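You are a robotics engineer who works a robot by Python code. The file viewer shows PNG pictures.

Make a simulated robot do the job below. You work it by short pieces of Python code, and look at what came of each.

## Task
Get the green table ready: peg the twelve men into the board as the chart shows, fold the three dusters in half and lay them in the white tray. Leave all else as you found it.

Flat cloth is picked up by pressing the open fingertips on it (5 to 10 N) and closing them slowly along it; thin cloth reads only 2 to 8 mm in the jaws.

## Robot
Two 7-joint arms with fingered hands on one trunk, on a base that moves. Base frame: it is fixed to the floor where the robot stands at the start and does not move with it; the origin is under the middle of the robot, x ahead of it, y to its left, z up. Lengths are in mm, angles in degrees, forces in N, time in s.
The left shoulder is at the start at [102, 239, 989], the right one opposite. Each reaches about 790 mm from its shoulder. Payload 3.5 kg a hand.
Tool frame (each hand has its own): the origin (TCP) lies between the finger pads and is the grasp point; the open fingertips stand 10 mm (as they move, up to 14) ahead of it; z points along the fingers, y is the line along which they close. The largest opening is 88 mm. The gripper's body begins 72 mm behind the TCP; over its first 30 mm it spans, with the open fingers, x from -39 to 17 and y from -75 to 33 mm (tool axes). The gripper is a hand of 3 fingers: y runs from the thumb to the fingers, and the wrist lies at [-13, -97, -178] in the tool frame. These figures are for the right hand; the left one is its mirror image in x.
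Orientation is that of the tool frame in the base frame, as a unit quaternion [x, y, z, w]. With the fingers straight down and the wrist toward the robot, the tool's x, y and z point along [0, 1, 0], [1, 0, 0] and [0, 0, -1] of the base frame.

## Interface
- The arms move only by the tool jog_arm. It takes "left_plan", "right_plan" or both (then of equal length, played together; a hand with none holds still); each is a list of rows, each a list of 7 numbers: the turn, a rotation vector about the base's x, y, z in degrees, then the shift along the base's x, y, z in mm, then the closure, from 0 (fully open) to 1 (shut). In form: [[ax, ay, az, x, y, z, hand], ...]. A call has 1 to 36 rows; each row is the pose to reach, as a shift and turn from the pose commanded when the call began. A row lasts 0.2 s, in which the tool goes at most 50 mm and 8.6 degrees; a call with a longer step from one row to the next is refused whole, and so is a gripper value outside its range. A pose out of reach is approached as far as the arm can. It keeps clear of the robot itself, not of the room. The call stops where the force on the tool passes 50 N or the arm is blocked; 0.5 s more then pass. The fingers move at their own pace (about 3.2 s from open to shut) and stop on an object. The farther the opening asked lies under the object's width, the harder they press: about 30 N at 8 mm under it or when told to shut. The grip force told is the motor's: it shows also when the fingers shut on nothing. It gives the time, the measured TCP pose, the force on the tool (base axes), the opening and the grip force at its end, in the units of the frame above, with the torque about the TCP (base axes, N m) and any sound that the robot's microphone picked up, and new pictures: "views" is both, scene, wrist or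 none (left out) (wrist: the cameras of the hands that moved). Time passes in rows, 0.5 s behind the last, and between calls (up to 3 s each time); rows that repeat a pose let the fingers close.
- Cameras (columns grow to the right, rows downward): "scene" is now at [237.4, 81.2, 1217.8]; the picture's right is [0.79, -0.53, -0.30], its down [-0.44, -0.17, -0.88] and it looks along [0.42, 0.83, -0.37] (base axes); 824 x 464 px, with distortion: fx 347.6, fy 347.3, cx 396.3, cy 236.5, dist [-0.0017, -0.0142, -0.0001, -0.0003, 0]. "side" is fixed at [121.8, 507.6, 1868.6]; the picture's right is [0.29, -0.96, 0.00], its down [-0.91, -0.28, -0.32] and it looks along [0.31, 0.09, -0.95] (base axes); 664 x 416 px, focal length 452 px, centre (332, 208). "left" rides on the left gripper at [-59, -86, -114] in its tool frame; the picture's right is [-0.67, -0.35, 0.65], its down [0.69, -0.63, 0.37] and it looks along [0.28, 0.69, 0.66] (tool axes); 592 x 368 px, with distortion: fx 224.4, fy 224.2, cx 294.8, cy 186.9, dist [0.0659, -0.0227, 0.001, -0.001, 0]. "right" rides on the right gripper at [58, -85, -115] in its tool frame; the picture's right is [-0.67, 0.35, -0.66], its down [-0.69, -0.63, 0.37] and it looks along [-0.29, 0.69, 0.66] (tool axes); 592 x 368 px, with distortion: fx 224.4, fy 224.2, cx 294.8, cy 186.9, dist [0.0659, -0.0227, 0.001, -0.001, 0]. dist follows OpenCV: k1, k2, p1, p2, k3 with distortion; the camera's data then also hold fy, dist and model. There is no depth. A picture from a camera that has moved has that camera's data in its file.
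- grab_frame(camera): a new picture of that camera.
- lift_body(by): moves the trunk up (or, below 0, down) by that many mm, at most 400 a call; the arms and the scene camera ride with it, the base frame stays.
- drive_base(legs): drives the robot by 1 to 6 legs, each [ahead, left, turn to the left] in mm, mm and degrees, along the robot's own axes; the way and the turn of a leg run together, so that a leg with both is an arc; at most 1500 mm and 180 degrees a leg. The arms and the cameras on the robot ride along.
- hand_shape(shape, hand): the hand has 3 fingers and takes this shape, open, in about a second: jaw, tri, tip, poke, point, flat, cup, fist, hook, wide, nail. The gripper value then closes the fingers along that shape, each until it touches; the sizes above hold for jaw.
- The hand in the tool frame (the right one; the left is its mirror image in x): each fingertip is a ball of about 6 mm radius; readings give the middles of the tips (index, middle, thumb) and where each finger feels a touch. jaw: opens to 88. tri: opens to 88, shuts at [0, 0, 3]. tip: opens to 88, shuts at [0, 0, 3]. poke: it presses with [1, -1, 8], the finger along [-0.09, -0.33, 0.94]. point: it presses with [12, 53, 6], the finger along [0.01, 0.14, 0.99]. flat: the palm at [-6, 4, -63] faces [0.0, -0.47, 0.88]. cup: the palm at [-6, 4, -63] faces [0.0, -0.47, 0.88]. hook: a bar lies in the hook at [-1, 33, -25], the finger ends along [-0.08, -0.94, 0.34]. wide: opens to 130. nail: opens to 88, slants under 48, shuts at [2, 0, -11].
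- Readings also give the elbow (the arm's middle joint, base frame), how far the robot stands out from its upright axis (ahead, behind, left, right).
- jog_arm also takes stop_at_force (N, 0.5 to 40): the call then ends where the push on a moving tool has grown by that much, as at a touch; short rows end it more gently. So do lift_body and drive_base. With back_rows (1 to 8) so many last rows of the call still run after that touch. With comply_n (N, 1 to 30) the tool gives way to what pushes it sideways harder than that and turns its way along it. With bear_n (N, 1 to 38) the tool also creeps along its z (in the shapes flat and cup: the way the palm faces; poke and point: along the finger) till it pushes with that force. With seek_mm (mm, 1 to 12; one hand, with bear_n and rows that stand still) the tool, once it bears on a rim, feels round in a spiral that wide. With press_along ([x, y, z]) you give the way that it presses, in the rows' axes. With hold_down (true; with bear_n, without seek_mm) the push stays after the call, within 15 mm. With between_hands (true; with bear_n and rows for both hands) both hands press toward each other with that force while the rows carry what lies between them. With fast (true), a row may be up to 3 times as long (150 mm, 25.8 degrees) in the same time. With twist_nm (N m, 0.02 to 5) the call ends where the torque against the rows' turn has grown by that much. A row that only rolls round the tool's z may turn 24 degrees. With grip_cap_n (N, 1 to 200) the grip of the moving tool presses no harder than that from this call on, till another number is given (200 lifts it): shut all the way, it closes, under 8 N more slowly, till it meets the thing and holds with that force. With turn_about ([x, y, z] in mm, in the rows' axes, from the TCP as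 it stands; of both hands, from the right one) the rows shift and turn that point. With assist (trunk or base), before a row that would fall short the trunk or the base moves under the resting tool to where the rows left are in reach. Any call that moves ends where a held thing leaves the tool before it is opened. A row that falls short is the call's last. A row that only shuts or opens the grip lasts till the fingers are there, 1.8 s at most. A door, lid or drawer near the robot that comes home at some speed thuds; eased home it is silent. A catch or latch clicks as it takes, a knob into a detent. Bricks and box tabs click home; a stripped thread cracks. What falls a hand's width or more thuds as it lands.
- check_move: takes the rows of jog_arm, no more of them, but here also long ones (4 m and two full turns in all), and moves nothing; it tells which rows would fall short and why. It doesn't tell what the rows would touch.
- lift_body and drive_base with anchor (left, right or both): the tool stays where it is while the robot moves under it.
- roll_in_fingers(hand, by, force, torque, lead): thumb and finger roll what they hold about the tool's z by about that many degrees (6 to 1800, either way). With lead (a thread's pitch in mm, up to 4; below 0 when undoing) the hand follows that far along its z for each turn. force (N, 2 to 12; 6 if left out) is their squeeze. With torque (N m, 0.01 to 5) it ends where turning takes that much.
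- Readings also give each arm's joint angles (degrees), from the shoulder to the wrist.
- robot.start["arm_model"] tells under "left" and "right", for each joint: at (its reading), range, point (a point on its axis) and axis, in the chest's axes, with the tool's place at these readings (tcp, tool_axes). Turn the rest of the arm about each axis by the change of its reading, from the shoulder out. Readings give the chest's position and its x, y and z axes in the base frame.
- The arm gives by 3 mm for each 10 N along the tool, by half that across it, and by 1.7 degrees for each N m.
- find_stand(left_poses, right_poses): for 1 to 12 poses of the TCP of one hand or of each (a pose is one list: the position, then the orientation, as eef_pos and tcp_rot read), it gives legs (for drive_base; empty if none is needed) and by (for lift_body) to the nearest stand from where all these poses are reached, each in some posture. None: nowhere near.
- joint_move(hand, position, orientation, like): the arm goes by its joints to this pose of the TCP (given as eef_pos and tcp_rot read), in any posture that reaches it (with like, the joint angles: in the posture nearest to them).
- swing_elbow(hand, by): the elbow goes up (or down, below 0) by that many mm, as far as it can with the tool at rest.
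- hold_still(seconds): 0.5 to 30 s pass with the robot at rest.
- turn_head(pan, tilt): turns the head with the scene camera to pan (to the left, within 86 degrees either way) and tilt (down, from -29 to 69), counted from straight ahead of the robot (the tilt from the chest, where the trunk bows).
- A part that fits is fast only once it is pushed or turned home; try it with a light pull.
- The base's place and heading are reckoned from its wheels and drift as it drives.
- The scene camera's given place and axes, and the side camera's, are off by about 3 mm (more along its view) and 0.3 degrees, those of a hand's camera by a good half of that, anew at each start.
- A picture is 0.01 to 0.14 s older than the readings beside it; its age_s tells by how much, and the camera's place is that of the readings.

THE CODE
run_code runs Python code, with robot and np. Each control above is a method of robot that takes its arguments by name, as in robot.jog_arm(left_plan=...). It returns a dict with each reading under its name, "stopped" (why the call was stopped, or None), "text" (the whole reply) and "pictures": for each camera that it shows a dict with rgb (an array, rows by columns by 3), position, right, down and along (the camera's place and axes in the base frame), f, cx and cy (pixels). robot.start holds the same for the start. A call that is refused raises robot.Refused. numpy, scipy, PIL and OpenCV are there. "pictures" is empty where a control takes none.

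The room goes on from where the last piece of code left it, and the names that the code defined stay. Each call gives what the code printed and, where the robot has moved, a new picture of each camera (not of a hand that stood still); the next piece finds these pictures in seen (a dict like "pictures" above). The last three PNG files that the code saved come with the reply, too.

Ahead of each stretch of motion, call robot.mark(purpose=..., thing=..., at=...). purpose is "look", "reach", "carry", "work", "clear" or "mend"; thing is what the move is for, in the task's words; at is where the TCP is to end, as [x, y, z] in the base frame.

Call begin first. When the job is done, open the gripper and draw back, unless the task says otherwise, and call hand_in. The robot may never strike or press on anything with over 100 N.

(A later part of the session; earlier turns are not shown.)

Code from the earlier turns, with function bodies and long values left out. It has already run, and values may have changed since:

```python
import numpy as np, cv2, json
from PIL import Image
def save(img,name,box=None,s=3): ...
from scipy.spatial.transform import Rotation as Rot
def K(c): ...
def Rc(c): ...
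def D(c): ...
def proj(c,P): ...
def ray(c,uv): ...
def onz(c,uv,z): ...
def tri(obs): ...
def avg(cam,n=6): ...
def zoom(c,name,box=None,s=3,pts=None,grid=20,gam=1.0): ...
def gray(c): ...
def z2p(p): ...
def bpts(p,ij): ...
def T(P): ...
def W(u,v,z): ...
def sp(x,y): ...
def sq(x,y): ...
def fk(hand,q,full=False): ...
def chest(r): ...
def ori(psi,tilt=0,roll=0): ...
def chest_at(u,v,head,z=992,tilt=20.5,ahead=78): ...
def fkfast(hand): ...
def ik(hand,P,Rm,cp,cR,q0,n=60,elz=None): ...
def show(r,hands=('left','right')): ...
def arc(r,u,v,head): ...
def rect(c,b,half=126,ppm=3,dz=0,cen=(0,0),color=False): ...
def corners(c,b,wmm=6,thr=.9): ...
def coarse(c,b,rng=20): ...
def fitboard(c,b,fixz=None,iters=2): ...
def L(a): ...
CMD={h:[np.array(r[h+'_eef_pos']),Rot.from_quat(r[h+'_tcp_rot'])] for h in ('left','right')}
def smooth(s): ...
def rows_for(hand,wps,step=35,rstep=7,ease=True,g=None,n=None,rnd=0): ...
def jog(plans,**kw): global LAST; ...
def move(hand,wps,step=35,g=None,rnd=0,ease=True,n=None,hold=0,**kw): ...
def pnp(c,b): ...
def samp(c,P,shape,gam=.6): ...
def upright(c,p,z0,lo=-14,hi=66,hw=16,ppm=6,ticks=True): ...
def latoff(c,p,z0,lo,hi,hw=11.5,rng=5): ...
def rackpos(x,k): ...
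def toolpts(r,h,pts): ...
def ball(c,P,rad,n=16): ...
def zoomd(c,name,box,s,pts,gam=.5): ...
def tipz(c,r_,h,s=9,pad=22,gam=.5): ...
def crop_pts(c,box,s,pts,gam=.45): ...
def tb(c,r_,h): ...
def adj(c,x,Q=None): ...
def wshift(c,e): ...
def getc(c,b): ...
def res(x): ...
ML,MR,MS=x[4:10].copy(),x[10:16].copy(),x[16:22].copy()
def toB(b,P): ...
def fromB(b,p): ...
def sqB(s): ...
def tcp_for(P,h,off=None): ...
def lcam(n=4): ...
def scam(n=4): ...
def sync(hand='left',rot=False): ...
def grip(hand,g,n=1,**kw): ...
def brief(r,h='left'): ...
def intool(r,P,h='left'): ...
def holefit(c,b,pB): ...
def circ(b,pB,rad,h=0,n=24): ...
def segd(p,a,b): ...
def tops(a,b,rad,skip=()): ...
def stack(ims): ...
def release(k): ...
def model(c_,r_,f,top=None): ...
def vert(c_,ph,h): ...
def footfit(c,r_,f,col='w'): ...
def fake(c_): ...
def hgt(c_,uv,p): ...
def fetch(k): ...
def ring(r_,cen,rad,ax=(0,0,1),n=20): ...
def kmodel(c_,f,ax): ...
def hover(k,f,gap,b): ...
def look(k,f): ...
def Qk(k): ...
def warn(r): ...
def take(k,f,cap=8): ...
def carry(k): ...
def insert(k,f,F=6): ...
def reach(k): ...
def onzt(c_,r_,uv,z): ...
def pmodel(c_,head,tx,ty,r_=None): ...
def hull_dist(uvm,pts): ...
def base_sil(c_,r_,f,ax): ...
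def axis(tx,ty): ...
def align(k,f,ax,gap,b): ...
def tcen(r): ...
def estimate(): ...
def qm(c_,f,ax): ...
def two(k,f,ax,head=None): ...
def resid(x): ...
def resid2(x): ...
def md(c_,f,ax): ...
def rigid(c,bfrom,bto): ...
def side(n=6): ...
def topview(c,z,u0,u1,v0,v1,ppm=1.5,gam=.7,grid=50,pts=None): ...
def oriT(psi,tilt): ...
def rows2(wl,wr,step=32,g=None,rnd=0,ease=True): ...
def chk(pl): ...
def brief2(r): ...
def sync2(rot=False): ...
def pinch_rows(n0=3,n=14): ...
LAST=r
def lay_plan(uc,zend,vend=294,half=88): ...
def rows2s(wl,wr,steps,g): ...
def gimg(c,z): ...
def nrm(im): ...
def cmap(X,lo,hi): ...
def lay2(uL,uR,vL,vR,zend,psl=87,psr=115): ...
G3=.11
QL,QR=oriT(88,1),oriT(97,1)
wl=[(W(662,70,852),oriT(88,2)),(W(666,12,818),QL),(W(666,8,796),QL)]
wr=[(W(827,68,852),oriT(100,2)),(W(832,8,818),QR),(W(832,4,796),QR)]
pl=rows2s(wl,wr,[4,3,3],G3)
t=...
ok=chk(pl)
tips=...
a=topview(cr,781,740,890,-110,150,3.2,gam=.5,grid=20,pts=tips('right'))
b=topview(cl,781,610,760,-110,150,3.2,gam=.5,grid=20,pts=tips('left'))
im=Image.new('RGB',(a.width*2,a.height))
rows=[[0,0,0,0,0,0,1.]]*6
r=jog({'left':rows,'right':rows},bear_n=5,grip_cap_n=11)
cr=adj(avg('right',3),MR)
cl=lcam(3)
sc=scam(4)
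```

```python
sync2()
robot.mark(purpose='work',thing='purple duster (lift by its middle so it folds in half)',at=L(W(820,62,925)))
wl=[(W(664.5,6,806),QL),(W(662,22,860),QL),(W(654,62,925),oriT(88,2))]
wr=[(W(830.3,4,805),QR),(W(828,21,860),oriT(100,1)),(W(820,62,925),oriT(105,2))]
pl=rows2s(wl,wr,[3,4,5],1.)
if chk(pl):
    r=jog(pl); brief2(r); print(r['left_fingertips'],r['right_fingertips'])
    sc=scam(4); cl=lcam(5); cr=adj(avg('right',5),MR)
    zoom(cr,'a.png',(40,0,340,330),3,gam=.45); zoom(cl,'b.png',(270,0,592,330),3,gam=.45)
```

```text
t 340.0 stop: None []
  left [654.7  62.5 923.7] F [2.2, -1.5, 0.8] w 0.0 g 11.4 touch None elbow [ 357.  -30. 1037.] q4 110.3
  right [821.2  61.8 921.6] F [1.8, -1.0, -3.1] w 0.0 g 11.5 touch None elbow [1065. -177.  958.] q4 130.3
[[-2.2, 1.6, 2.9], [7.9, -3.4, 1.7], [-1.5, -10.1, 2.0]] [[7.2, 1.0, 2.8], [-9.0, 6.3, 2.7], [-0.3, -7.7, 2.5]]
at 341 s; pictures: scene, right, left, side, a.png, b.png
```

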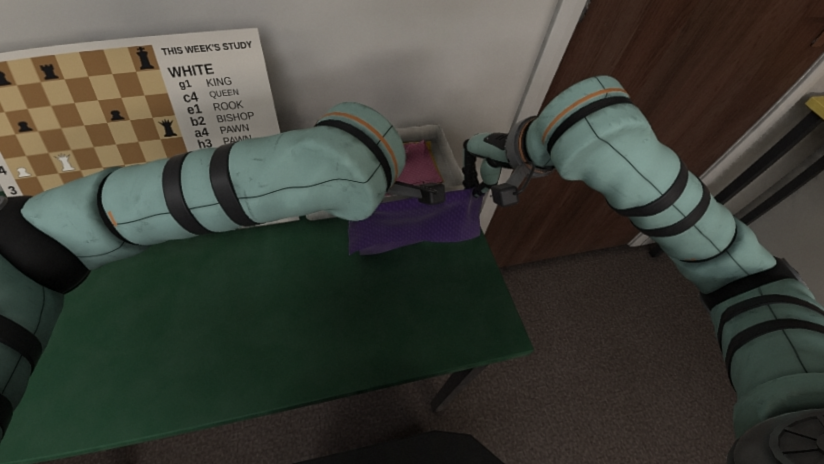

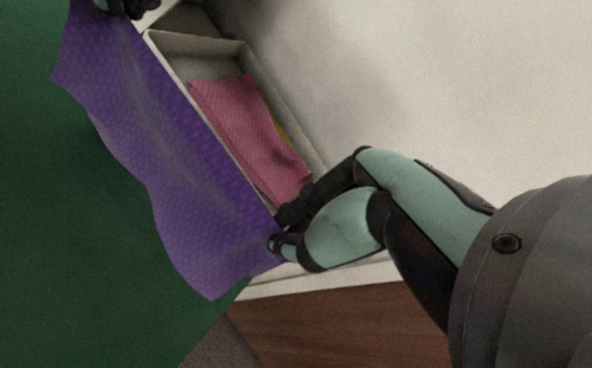

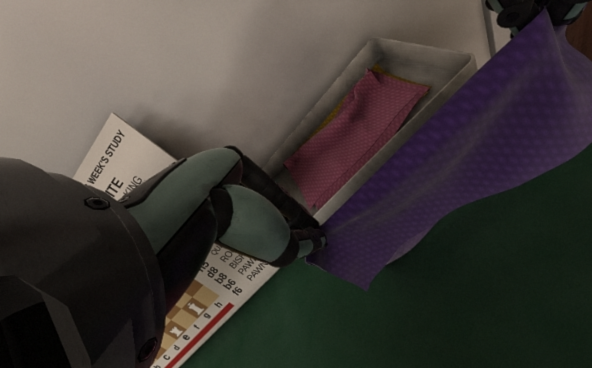

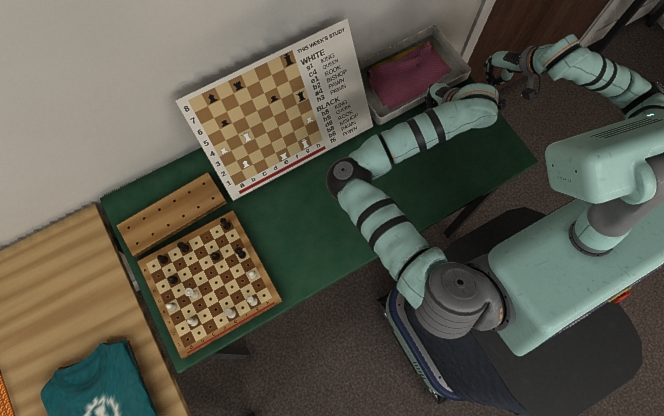

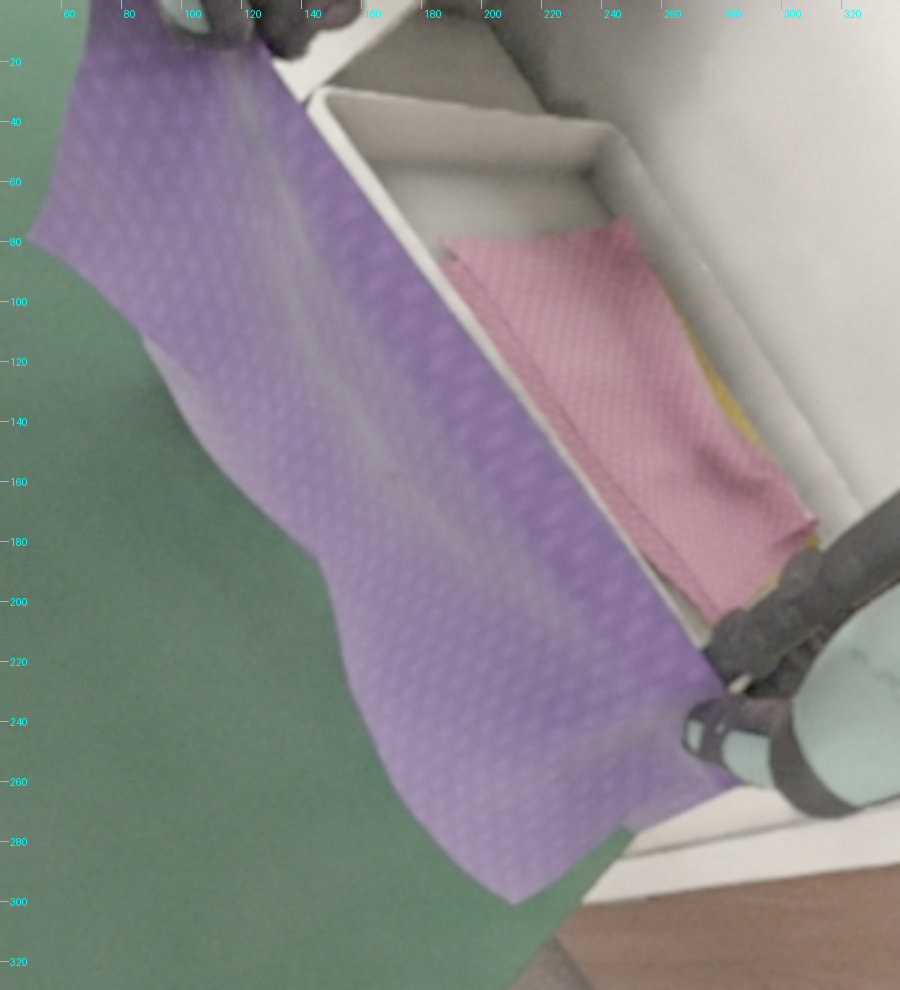

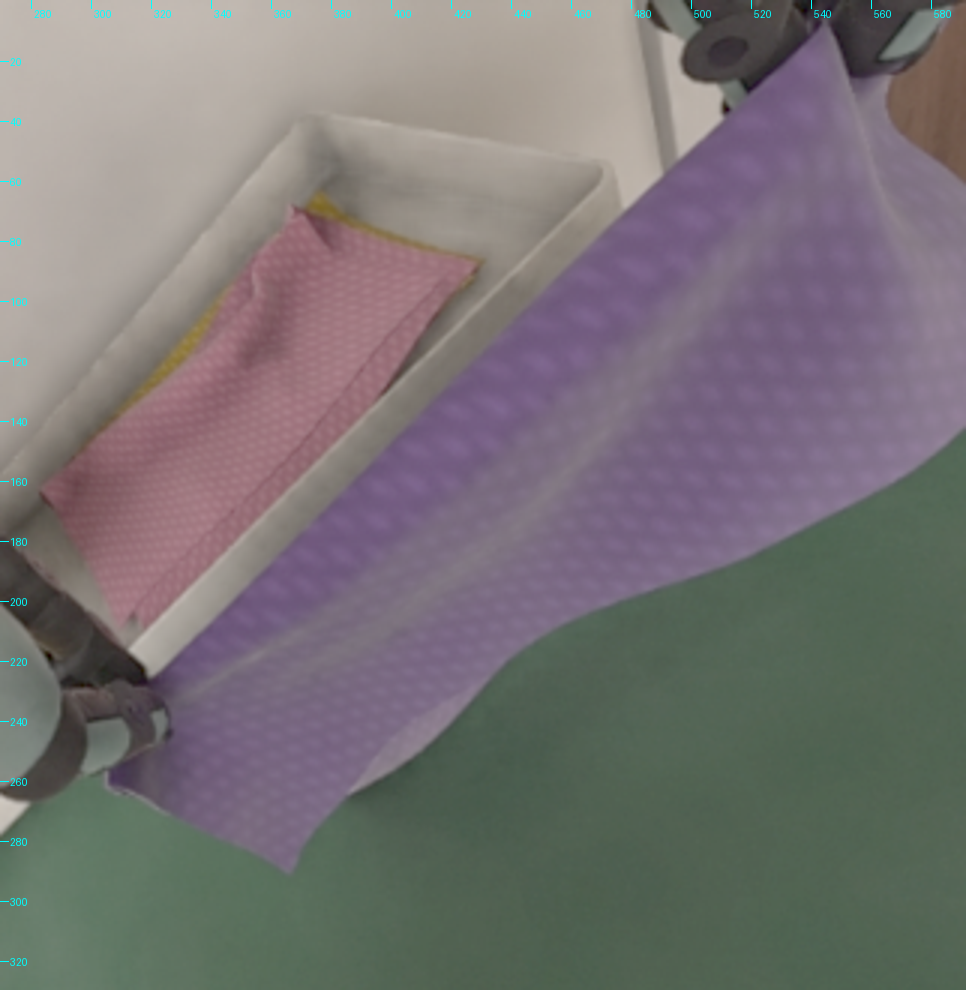

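```python
sc=scam(10); sd=side(12)
zoom(sc,'a.png',(335,175,515,270),5.5,gam=.45); zoom(sd,'b.png',(395,50,545,160),6.5,gam=.45)
for nm,obs in {'nearL':[(cr,(49,79)),(cl,(366,291))],'nearL3':[(sc,(349,253)),(cr,(49,79)),(cl,(366,291))],'nearR':[(sc,(484,236)),(cr,(212,301))]}.items():
    o=tri(obs); print(nm,T(o[0]).round(1), o[1])
cl=lcam(12); zoom(cl,'c.png',(285,200,465,310),5.5,gam=.4)
```

```text
nearL [[628.8  44.3 818.6]] [array([-1.1,  0.1]), array([-0.4, -0.7])]
nearL3 [[632.8  42.1 825.9]] [array([-0.2,  0.5]), array([-1.3, -1.6]), array([ 0.5, -1.8])]
nearR [[847.6  31.4 833.4]] [array([-2.4, -1. ]), array([-0.3,  5.8])]
at 341 s; pictures: a.png, b.png, c.png
```

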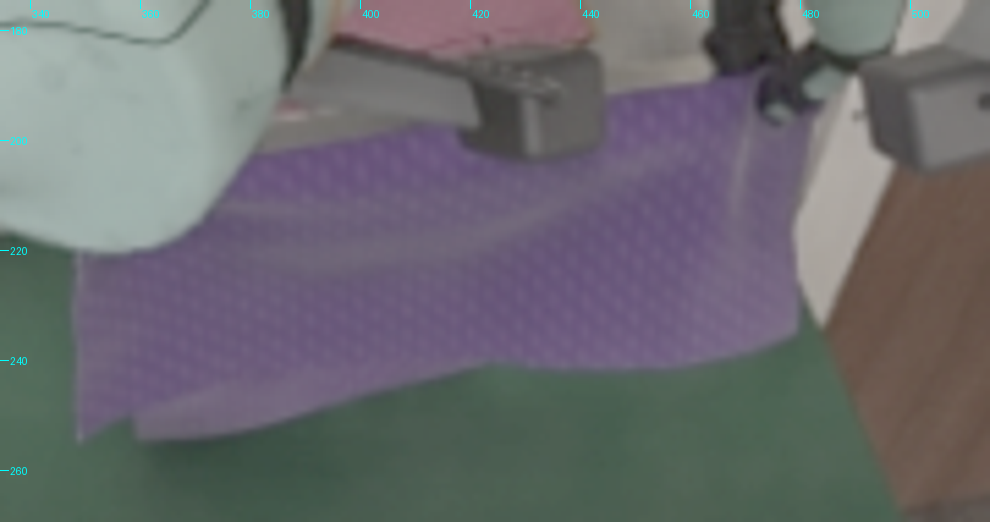

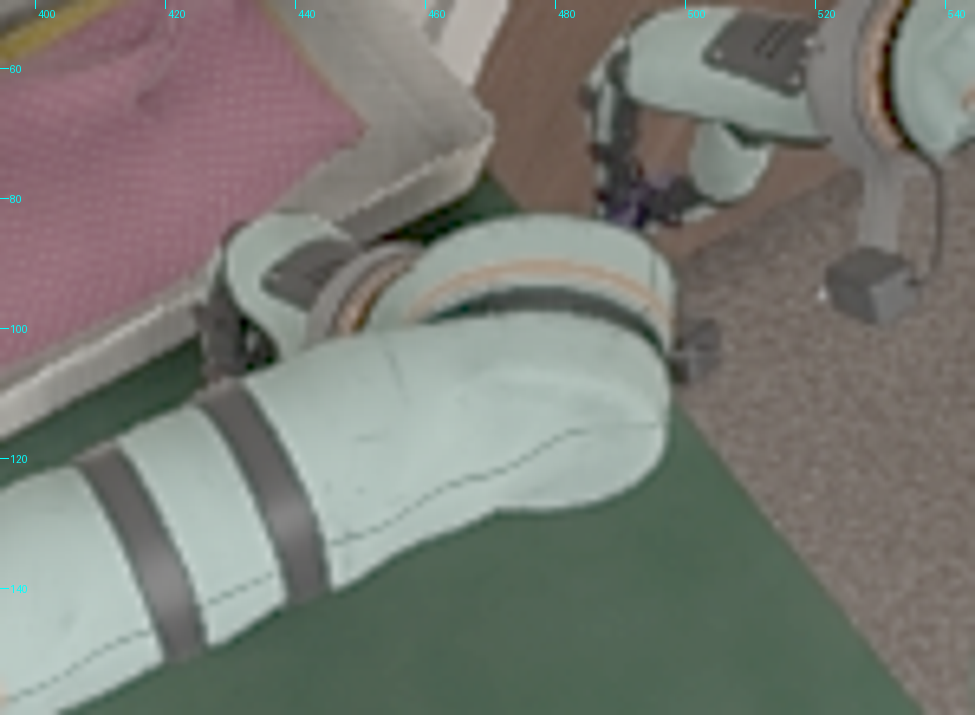

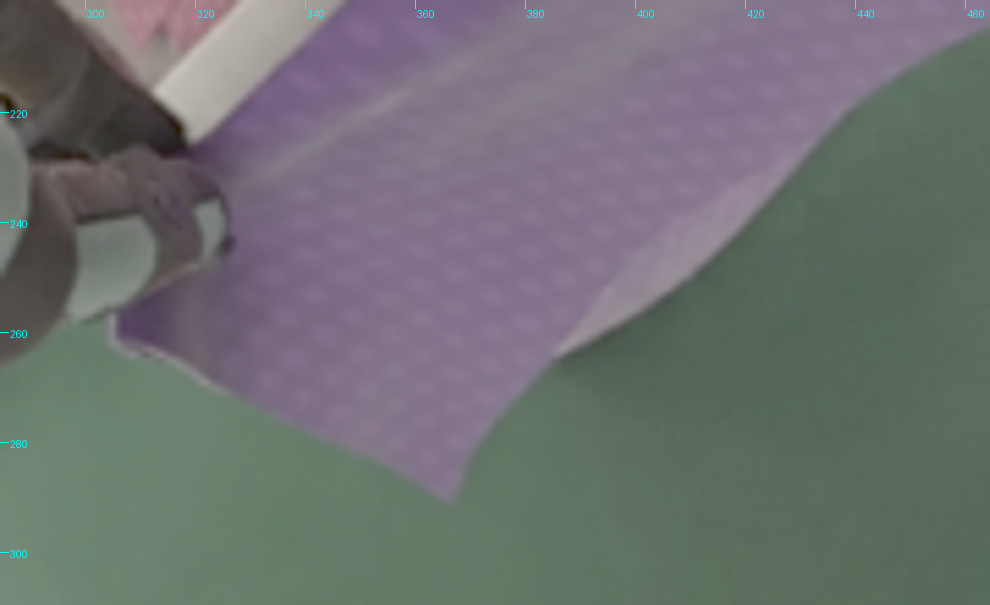

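```python
o=tri([(sc,(359.3,254.2)),(cl,(385,264.5))]); print('farL',T(o[0]).round(1),o[1])
o=tri([(sc,(359.3,254.2)),(cl,(385,264.5)),(cr,(88,112))]); print('farL3',T(o[0]).round(1),o[1])
o=tri([(sc,(349,254.5)),(cr,(49,79)),(cl,(366,291))]); print('nearL',T(o[0]).round(1),o[1])
o=tri([(sc,(479.5,235)),(cr,(212,301))]); print('nearR',T(o[0]).round(1),o[1])
print(tips('left').round(1),tips('right').round(1))
# edge curves by intersecting rays with candidate planes
for z in (780,790,800):
    print(z,[T(onz(cl,p,z))[0,:2].round() for p in [(385,264.5),(410,250),(428,231)]],[T(onz(cr,p,z))[0,:2].round() for p in [(88,113),(105,148),(145,185)]],[T(onz(sc,p,z))[0,:2].round() for p in [(359.3,254.2),(378,253),(396,247)]])
```

```text
farL [[650.5  64.7 781.7]] [array([-0.1, -0.1]), array([0.3, 0.1])]
farL3 [[650.9  58.8 797.4]] [array([ 0.2, -2. ]), array([-2.1,  2.1]), array([-1.7,  3.9])]
nearL [[632.1  42.1 824. ]] [array([-0.5, -0.3]), array([-1.9, -0.6]), array([ 0.9, -1.1])]
nearR [[846.6  36.  827.3]] [array([-0.3, -0.1]), array([-0. ,  0.7])]
[[657.   64.1 920.9]
 [646.7  59.4 921.9]
 [655.9  52.4 921.4]] [[814.   61.1 918.7]
 [828.3  70.3 919.2]
 [823.5  54.6 918.9]]
780 [array([650.,  66.]), array([681.,  61.]), array([707.,  65.])] [array([638.,  69.]), array([676.,  61.]), array([723.,  69.])] [array([651.,  66.]), array([683.,  62.]), array([716.,  68.])]
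790 [array([652.,  62.]), array([682.,  58.]), array([707.,  61.])] [array([644.,  65.]), array([680.,  57.]), array([726.,  65.])] [array([650.,  59.]), array([681.,  56.]), array([714.,  62.])]
800 [array([655.,  58.]), array([683.,  54.]), array([707.,  58.])] [array([650.,  60.]), array([684.,  53.]), array([728.,  61.])] [array([650.,  53.]), array([680.,  50.]), array([712.,  56.])]
at 341 s; pictures: none, as the robot has not moved
```

```python
path=[(110,962,3),(162,960,4),(167,936,5),(191,910,7),(201,886,9),(233,850,12),(260,829,15),(272,822,15)]
psr=[107,108,108,109,110,112,114,115]
wl=[(W(648 if i==0 else 646,v,z),oriT(87,t)) for i,(v,z,t) in enumerate(path)]
wr=[(W(814 if i==0 else 812,v,z),oriT(p,t)) for i,((v,z,t),p) in enumerate(zip(path,psr))]
pl=rows2s(wl,wr,[4,4,3,3,2,4,3,2],1.)
print(np.round([T(CMD['left'][0]+np.array(p[3:6]))[0] for p in pl['left']]).tolist())
if chk(pl):
    robot.mark(purpose='carry',thing='purple duster (folded) into the white tray',at=L(wr[-1][0]))
    r=jog(pl); brief2(r); print(r['left_fingertips'],r['right_fingertips'])
    sc=scam(4); cl=lcam(4); cr=adj(avg('right',4),MR)
    topview(cl,786,560,880,130,345,3,gam=.45,grid=20).save('a.png'); topview(cr,786,560,880,130,345,3,gam=.45,grid=20).save('b.png'); zoom(sc,'c.png',(290,110,480,230),5,gam=.5)
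```

```text
[[653.0, 69.0, 933.0], [651.0, 81.0, 946.0], [649.0, 96.0, 957.0], [648.0, 110.0, 962.0], [647.0, 125.0, 962.0], [646.0, 141.0, 961.0], [646.0, 155.0, 961.0], [646.0, 162.0, 960.0], [646.0, 164.0, 955.0], [646.0, 165.0, 946.0], [646.0, 167.0, 936.0], [646.0, 173.0, 928.0], [646.0, 183.0, 919.0], [646.0, 191.0, 910.0], [646.0, 196.0, 898.0], [646.0, 201.0, 886.0], [646.0, 208.0, 876.0], [646.0, 216.0, 867.0], [646.0, 224.0, 858.0], [646.0, 233.0, 850.0], [646.0, 242.0, 842.0], [646.0, 252.0, 835.0], [646.0, 260.0, 829.0], [646.0, 267.0, 825.0], [646.0, 272.0, 822.0]]
t 346.2 stop: None []
  left [646.8 272.4 820.7] F [1.9, -0.5, 1.5] w 0.0 g 11.1 touch None elbow [ 399.  -42. 1001.] q4 60.2
  right [812.5 272.1 818.2] F [-1.3, -2.8, -1.8] w 0.0 g 11.1 touch None elbow [ 970. -121.  923.] q4 77.6
[[-2.2, 1.6, 2.9], [8.8, -1.6, 1.9], [-1.5, -10.1, 2.0]] [[7.2, 1.0, 2.8], [-8.9, 4.8, 1.6], [-0.3, -7.7, 2.5]]
at 346 s; pictures: scene, right, left, side, a.png, b.png, c.png
```

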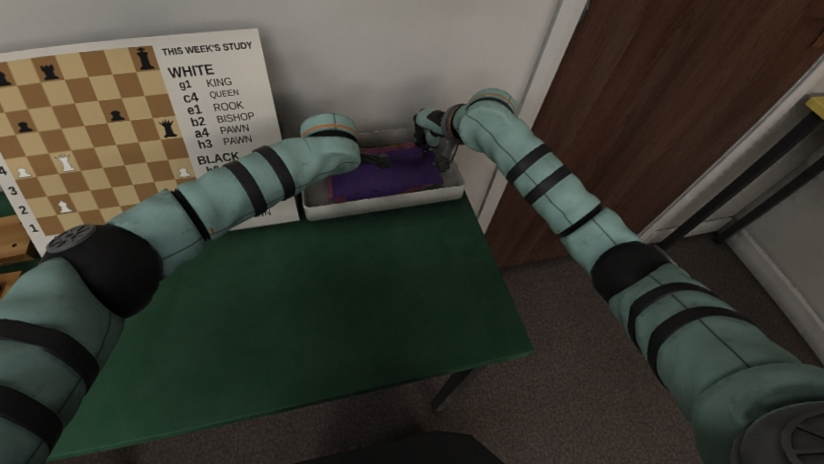

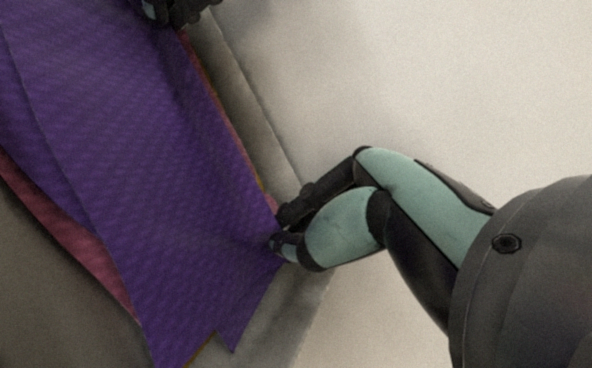

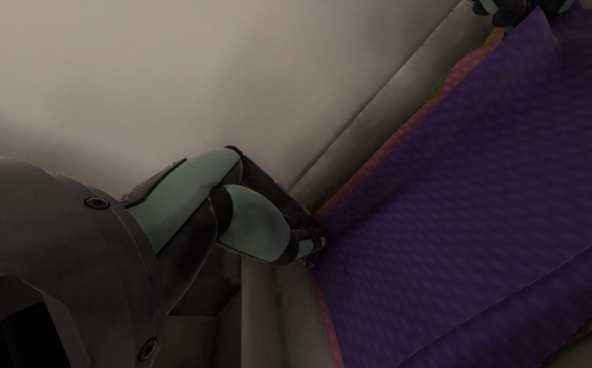

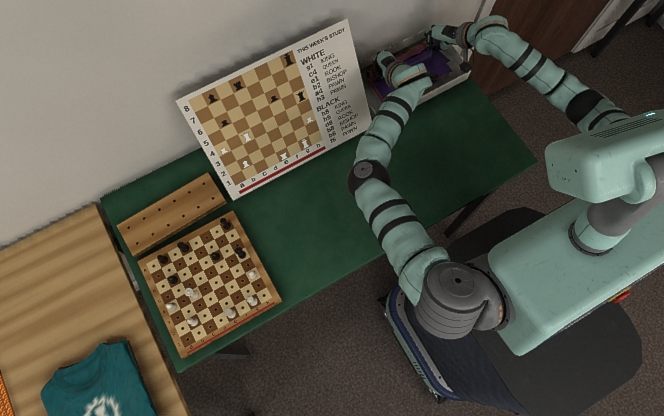

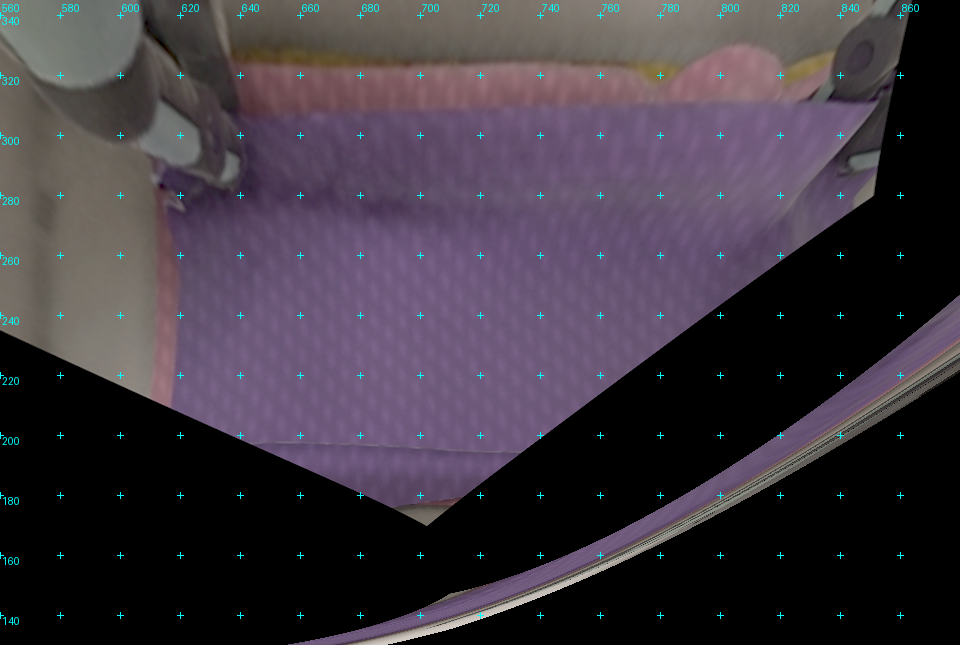

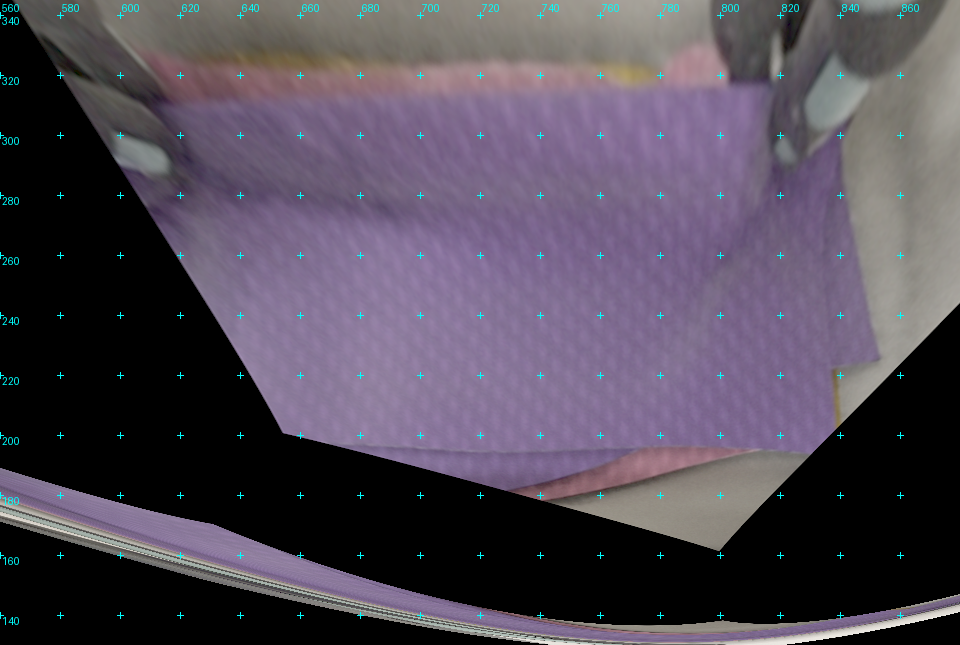

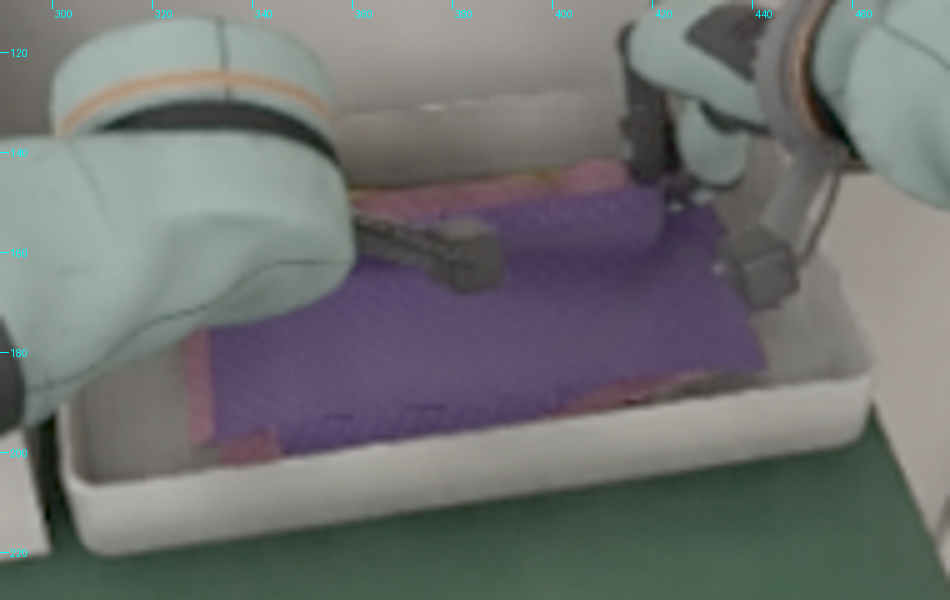

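```python
robot.mark(purpose='mend',thing='purple duster (lay again so that its corners meet)',at=L(W(811,161,900)))
wl=[(W(646,236,850),oriT(87,12)),(W(646,200,884),oriT(87,9)),(W(646,186,898),oriT(87,8))]
wr=[(W(812,232,852),oriT(112,12)),(W(811,186,888),oriT(110,9)),(W(810,162,901),oriT(110,8))]
pl=rows2s(wl,wr,[4,4,3],1.)
if chk(pl):
    r=jog(pl); brief2(r); print(r['left_fingertips'],r['right_fingertips'])
    sc=scam(4); cl=lcam(4); cr=adj(avg('right',4),MR)
    zoom(cr,'a.png',(20,0,360,350),2.8,gam=.45); zoom(cl,'b.png',(250,0,592,350),2.8,gam=.45); zoom(sc,'c.png',(290,110,480,230),5,gam=.5)
```

```text
t 348.9 stop: None []
  left [646.5 185.9 897.3] F [1.6, -1.0, 0.3] w 0.0 g 11.0 touch None elbow [ 363.  -37. 1012.] q4 87.8
  right [810.9 161.8 896.7] F [-1.5, -1.1, -1.9] w 0.0 g 10.9 touch None elbow [1016. -149.  928.] q4 109.9
[[-2.2, 1.6, 2.9], [8.8, -1.6, 1.9], [-1.5, -10.1, 2.0]] [[7.2, 1.0, 2.8], [-8.9, 4.8, 1.6], [-0.3, -7.7, 2.5]]
at 349 s; pictures: scene, right, left, side, a.png, b.png, c.png
```

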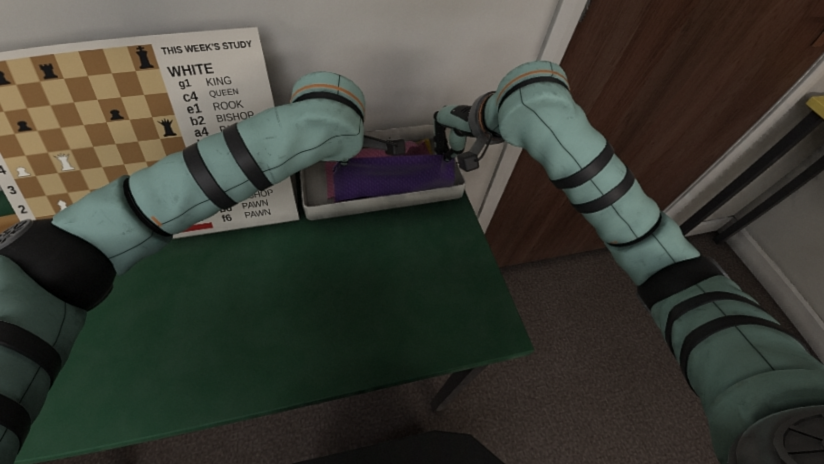

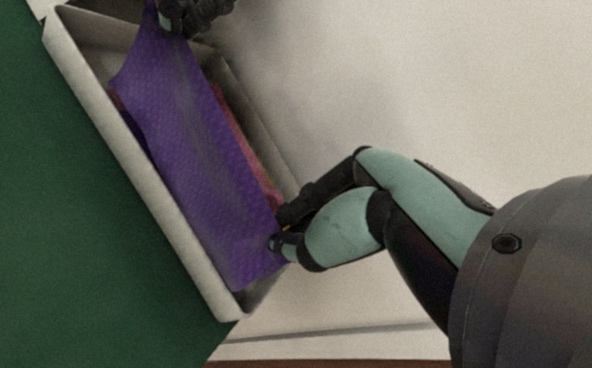

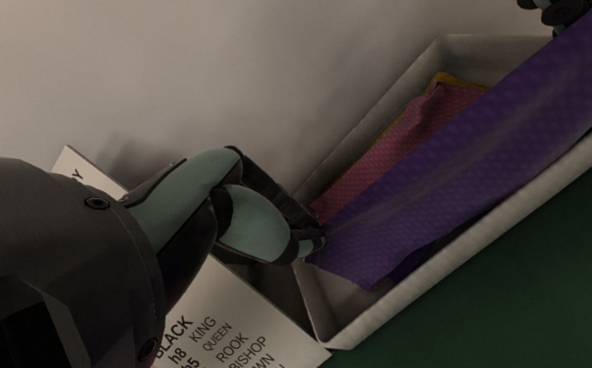

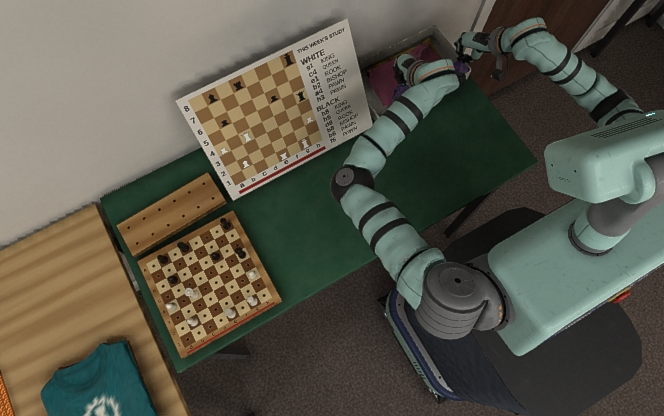

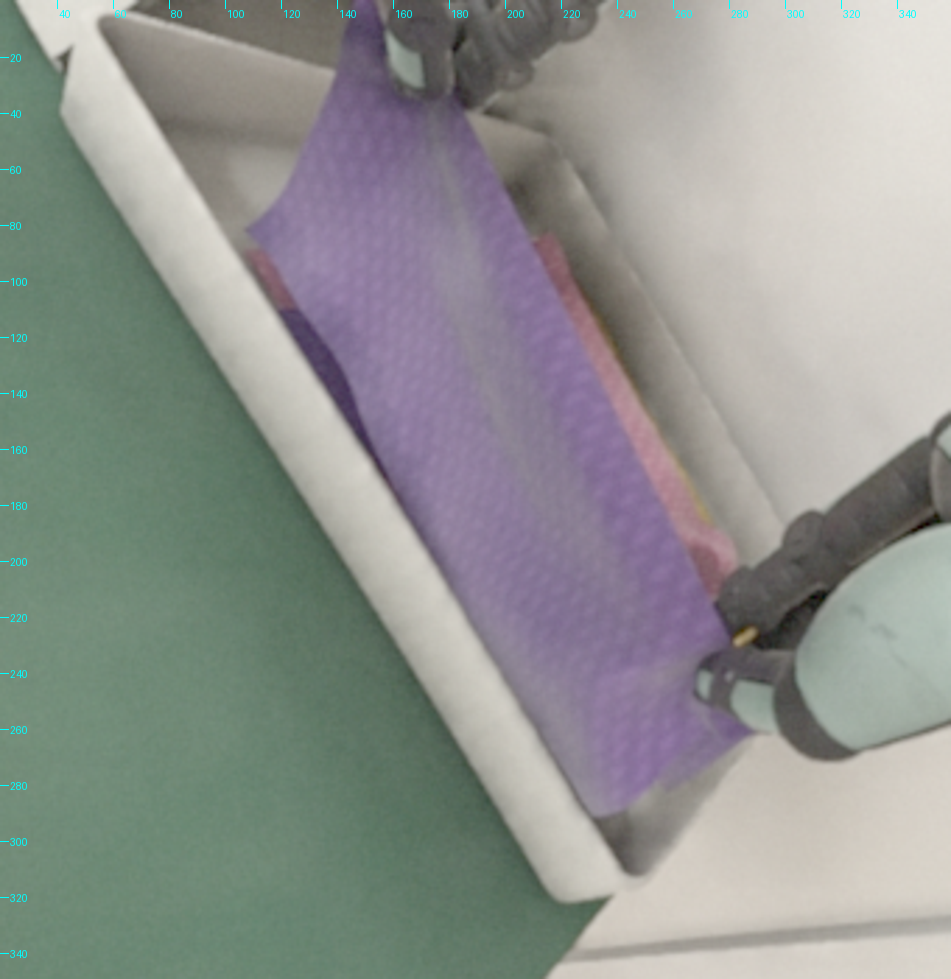

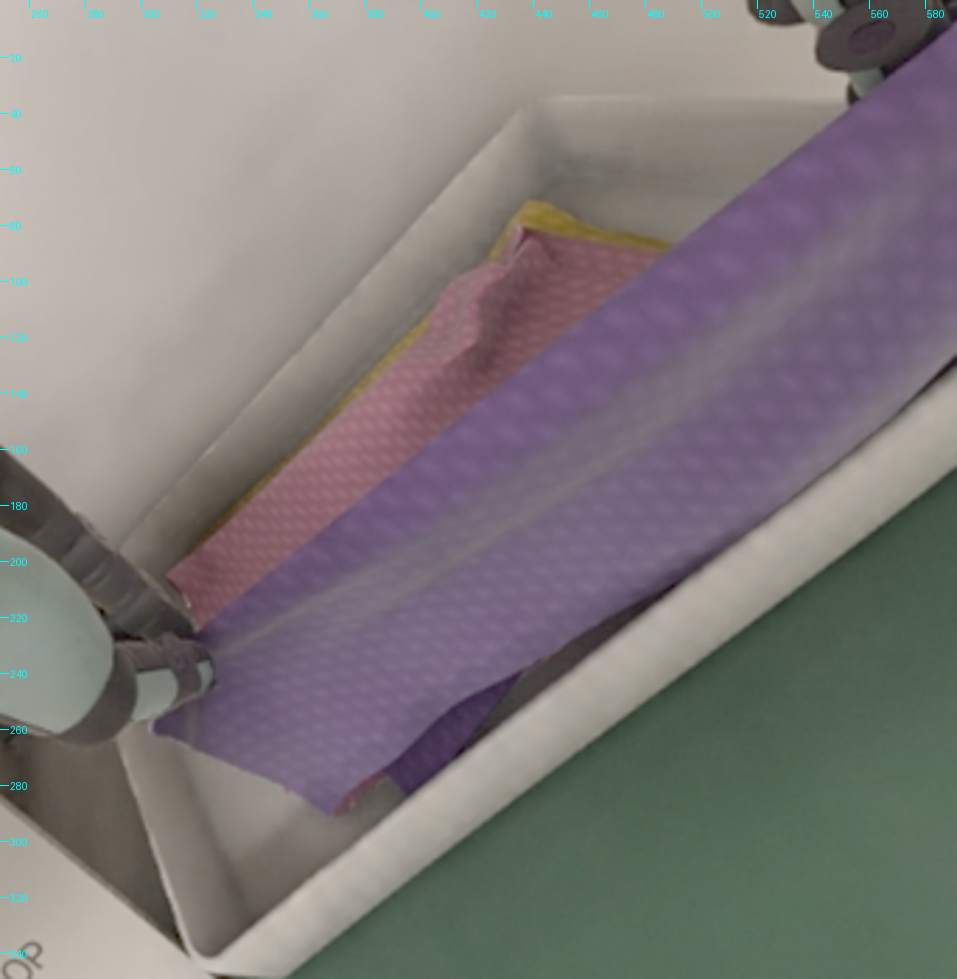

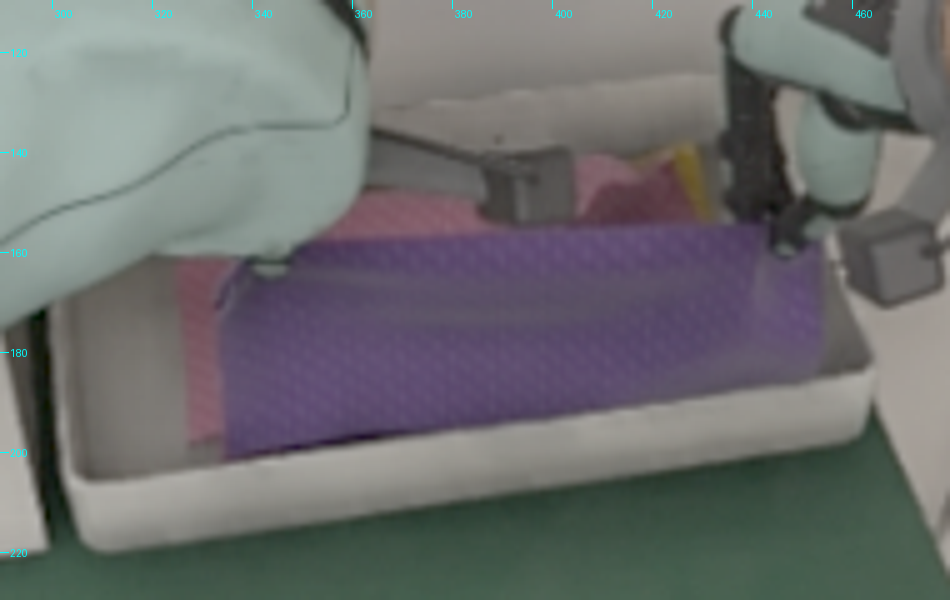

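```python
wl=[(W(652,191,887),oriT(87,9)),(W(654,201,872),oriT(87,10)),(W(654,228,845),oriT(87,12)),(W(654,252,828),oriT(87,14)),(W(654,262,821),oriT(87,15))]
wr=[(W(816,172,890),oriT(110,9)),(W(818,186,874),oriT(110,10)),(W(819,222,847),oriT(112,12)),(W(820,254,829),oriT(114,14)),(W(820,266,822),oriT(115,15))]
pl=rows2s(wl,wr,[2,2,4,3,2],1.)
if chk(pl):
    robot.mark(purpose='carry',thing='purple duster (folded) into the white tray',at=L(wr[-1][0]))
    r=jog(pl); brief2(r); print(r['left_fingertips'],r['right_fingertips'])
    sc=scam(4); cl=lcam(4); cr=adj(avg('right',4),MR)
    topview(cl,786,560,880,130,345,3,gam=.45,grid=20).save('a.png'); topview(cr,786,560,880,130,345,3,gam=.45,grid=20).save('b.png'); zoom(sc,'c.png',(290,110,480,230),5,gam=.5)
```

```text
t 352.3 stop: None []
  left [655.  261.9 819.7] F [1.2, -1.5, 1.0] w 0.0 g 10.6 touch None elbow [400. -43. 999.] q4 62.4
  right [820.7 265.8 817.8] F [-0.7, -2.1, -2.1] w 0.0 g 10.6 touch None elbow [ 976. -127.  921.] q4 79.3
[[-2.2, 1.6, 2.9], [9.2, -2.7, 1.3], [-1.5, -10.1, 2.0]] [[7.2, 1.0, 2.8], [-8.9, 4.8, 1.6], [-0.3, -7.7, 2.5]]
at 352 s; pictures: scene, right, left, side, a.png, b.png, c.png
```

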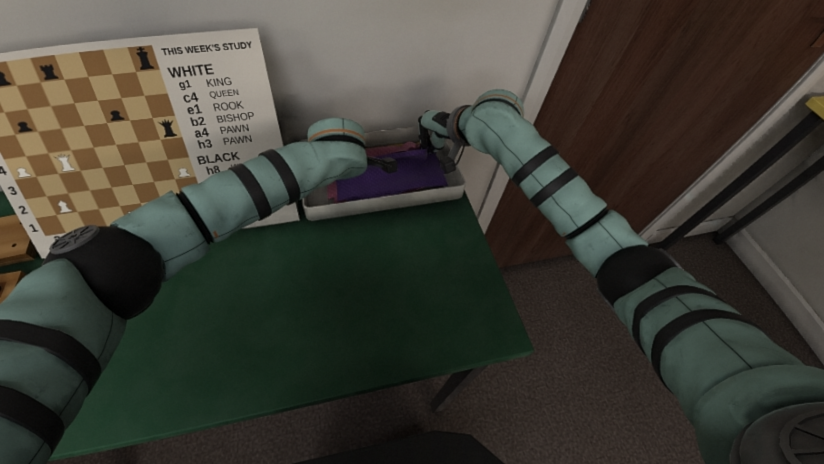

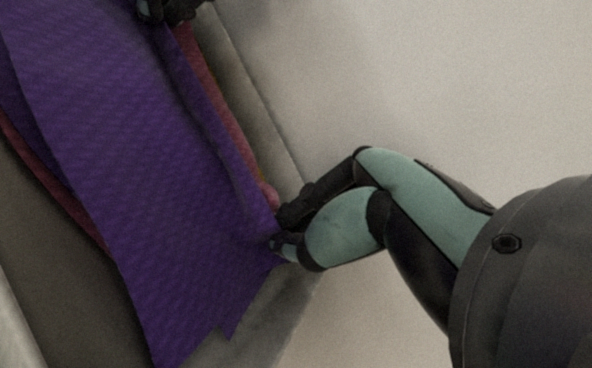

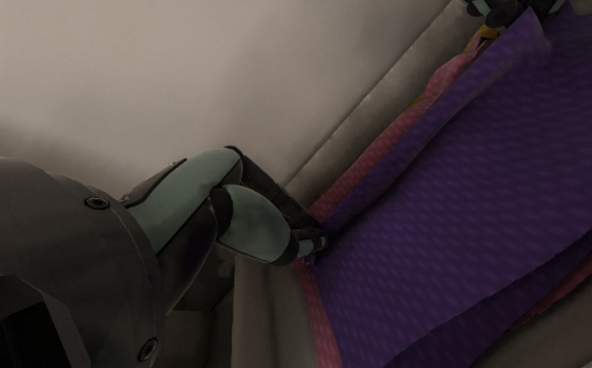

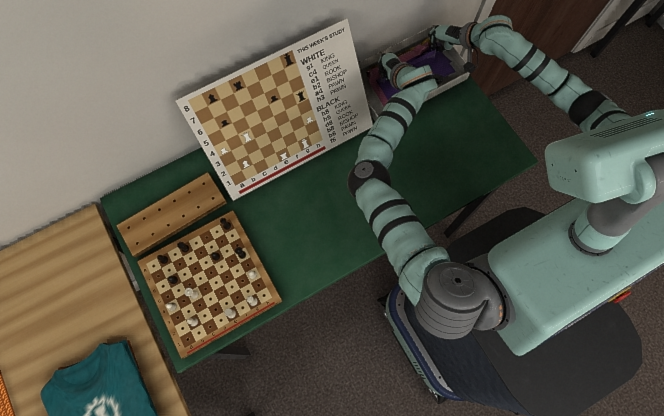

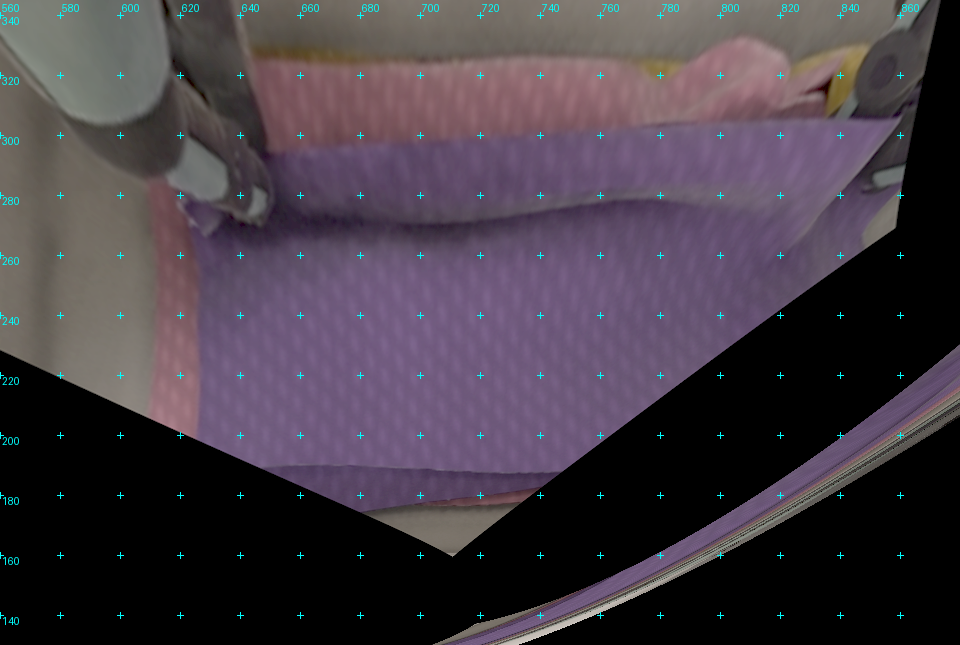

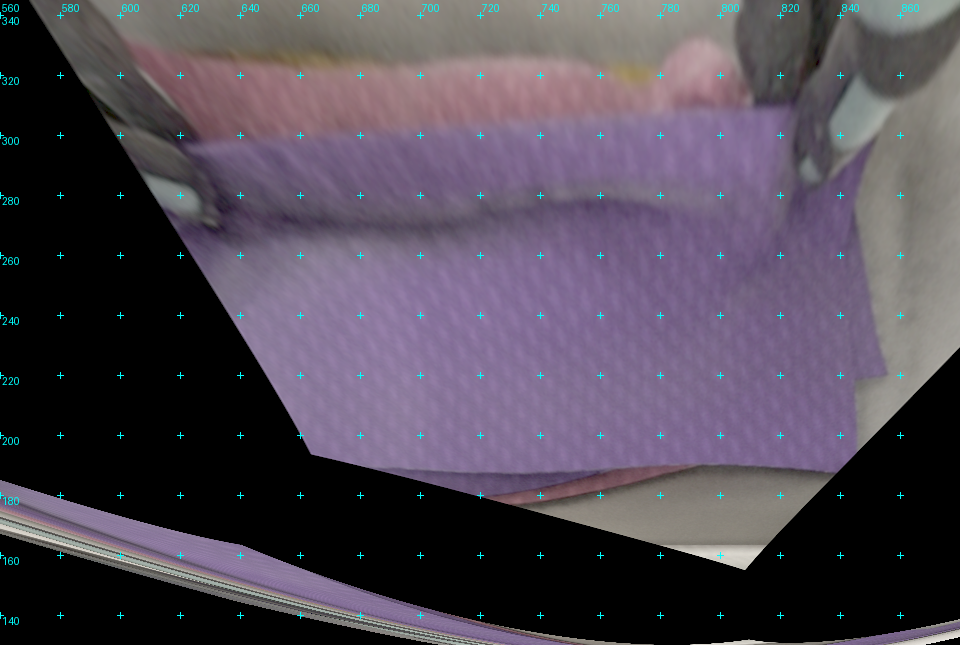

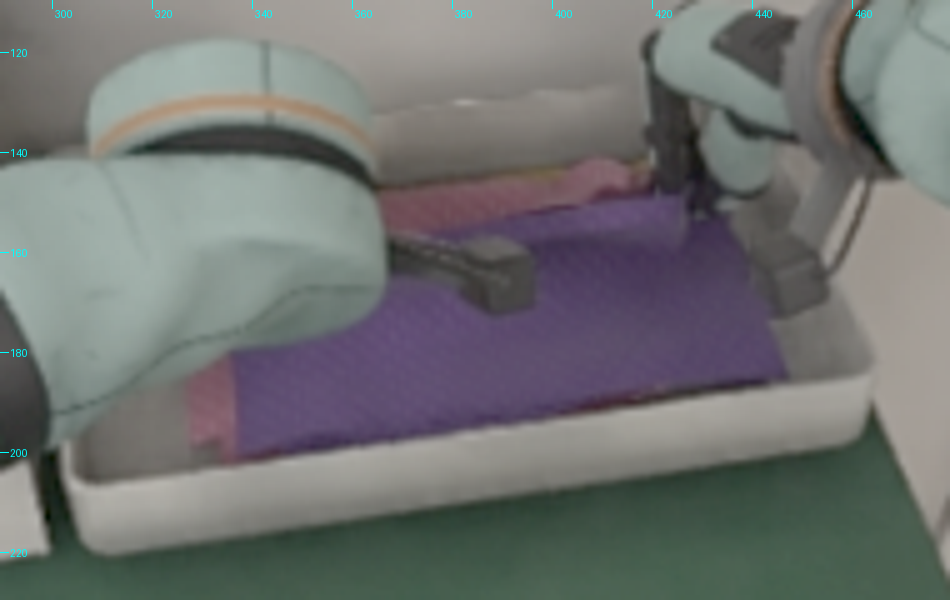

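```python
cr=adj(avg('right',16),MR); sd=side(16); sc=scam(16); cl=lcam(16)
zoom(cr,'a.png',(150,190,330,368),5.5,gam=.4)
a=zoom(sd,None,(405,25,480,100),7,gam=.4,grid=10); b=zoom(sc,None,(400,130,475,205),7,gam=.4,grid=10)
im=Image.new('RGB',(a.width*2,a.height)); im.paste(a,(0,0)); im.paste(b,(a.width,0)); im.save('b.png')
zoom(cl,'c.png',(280,200,450,368),5.5,gam=.35)
```

```text
at 352 s; pictures: a.png, b.png, c.png
```

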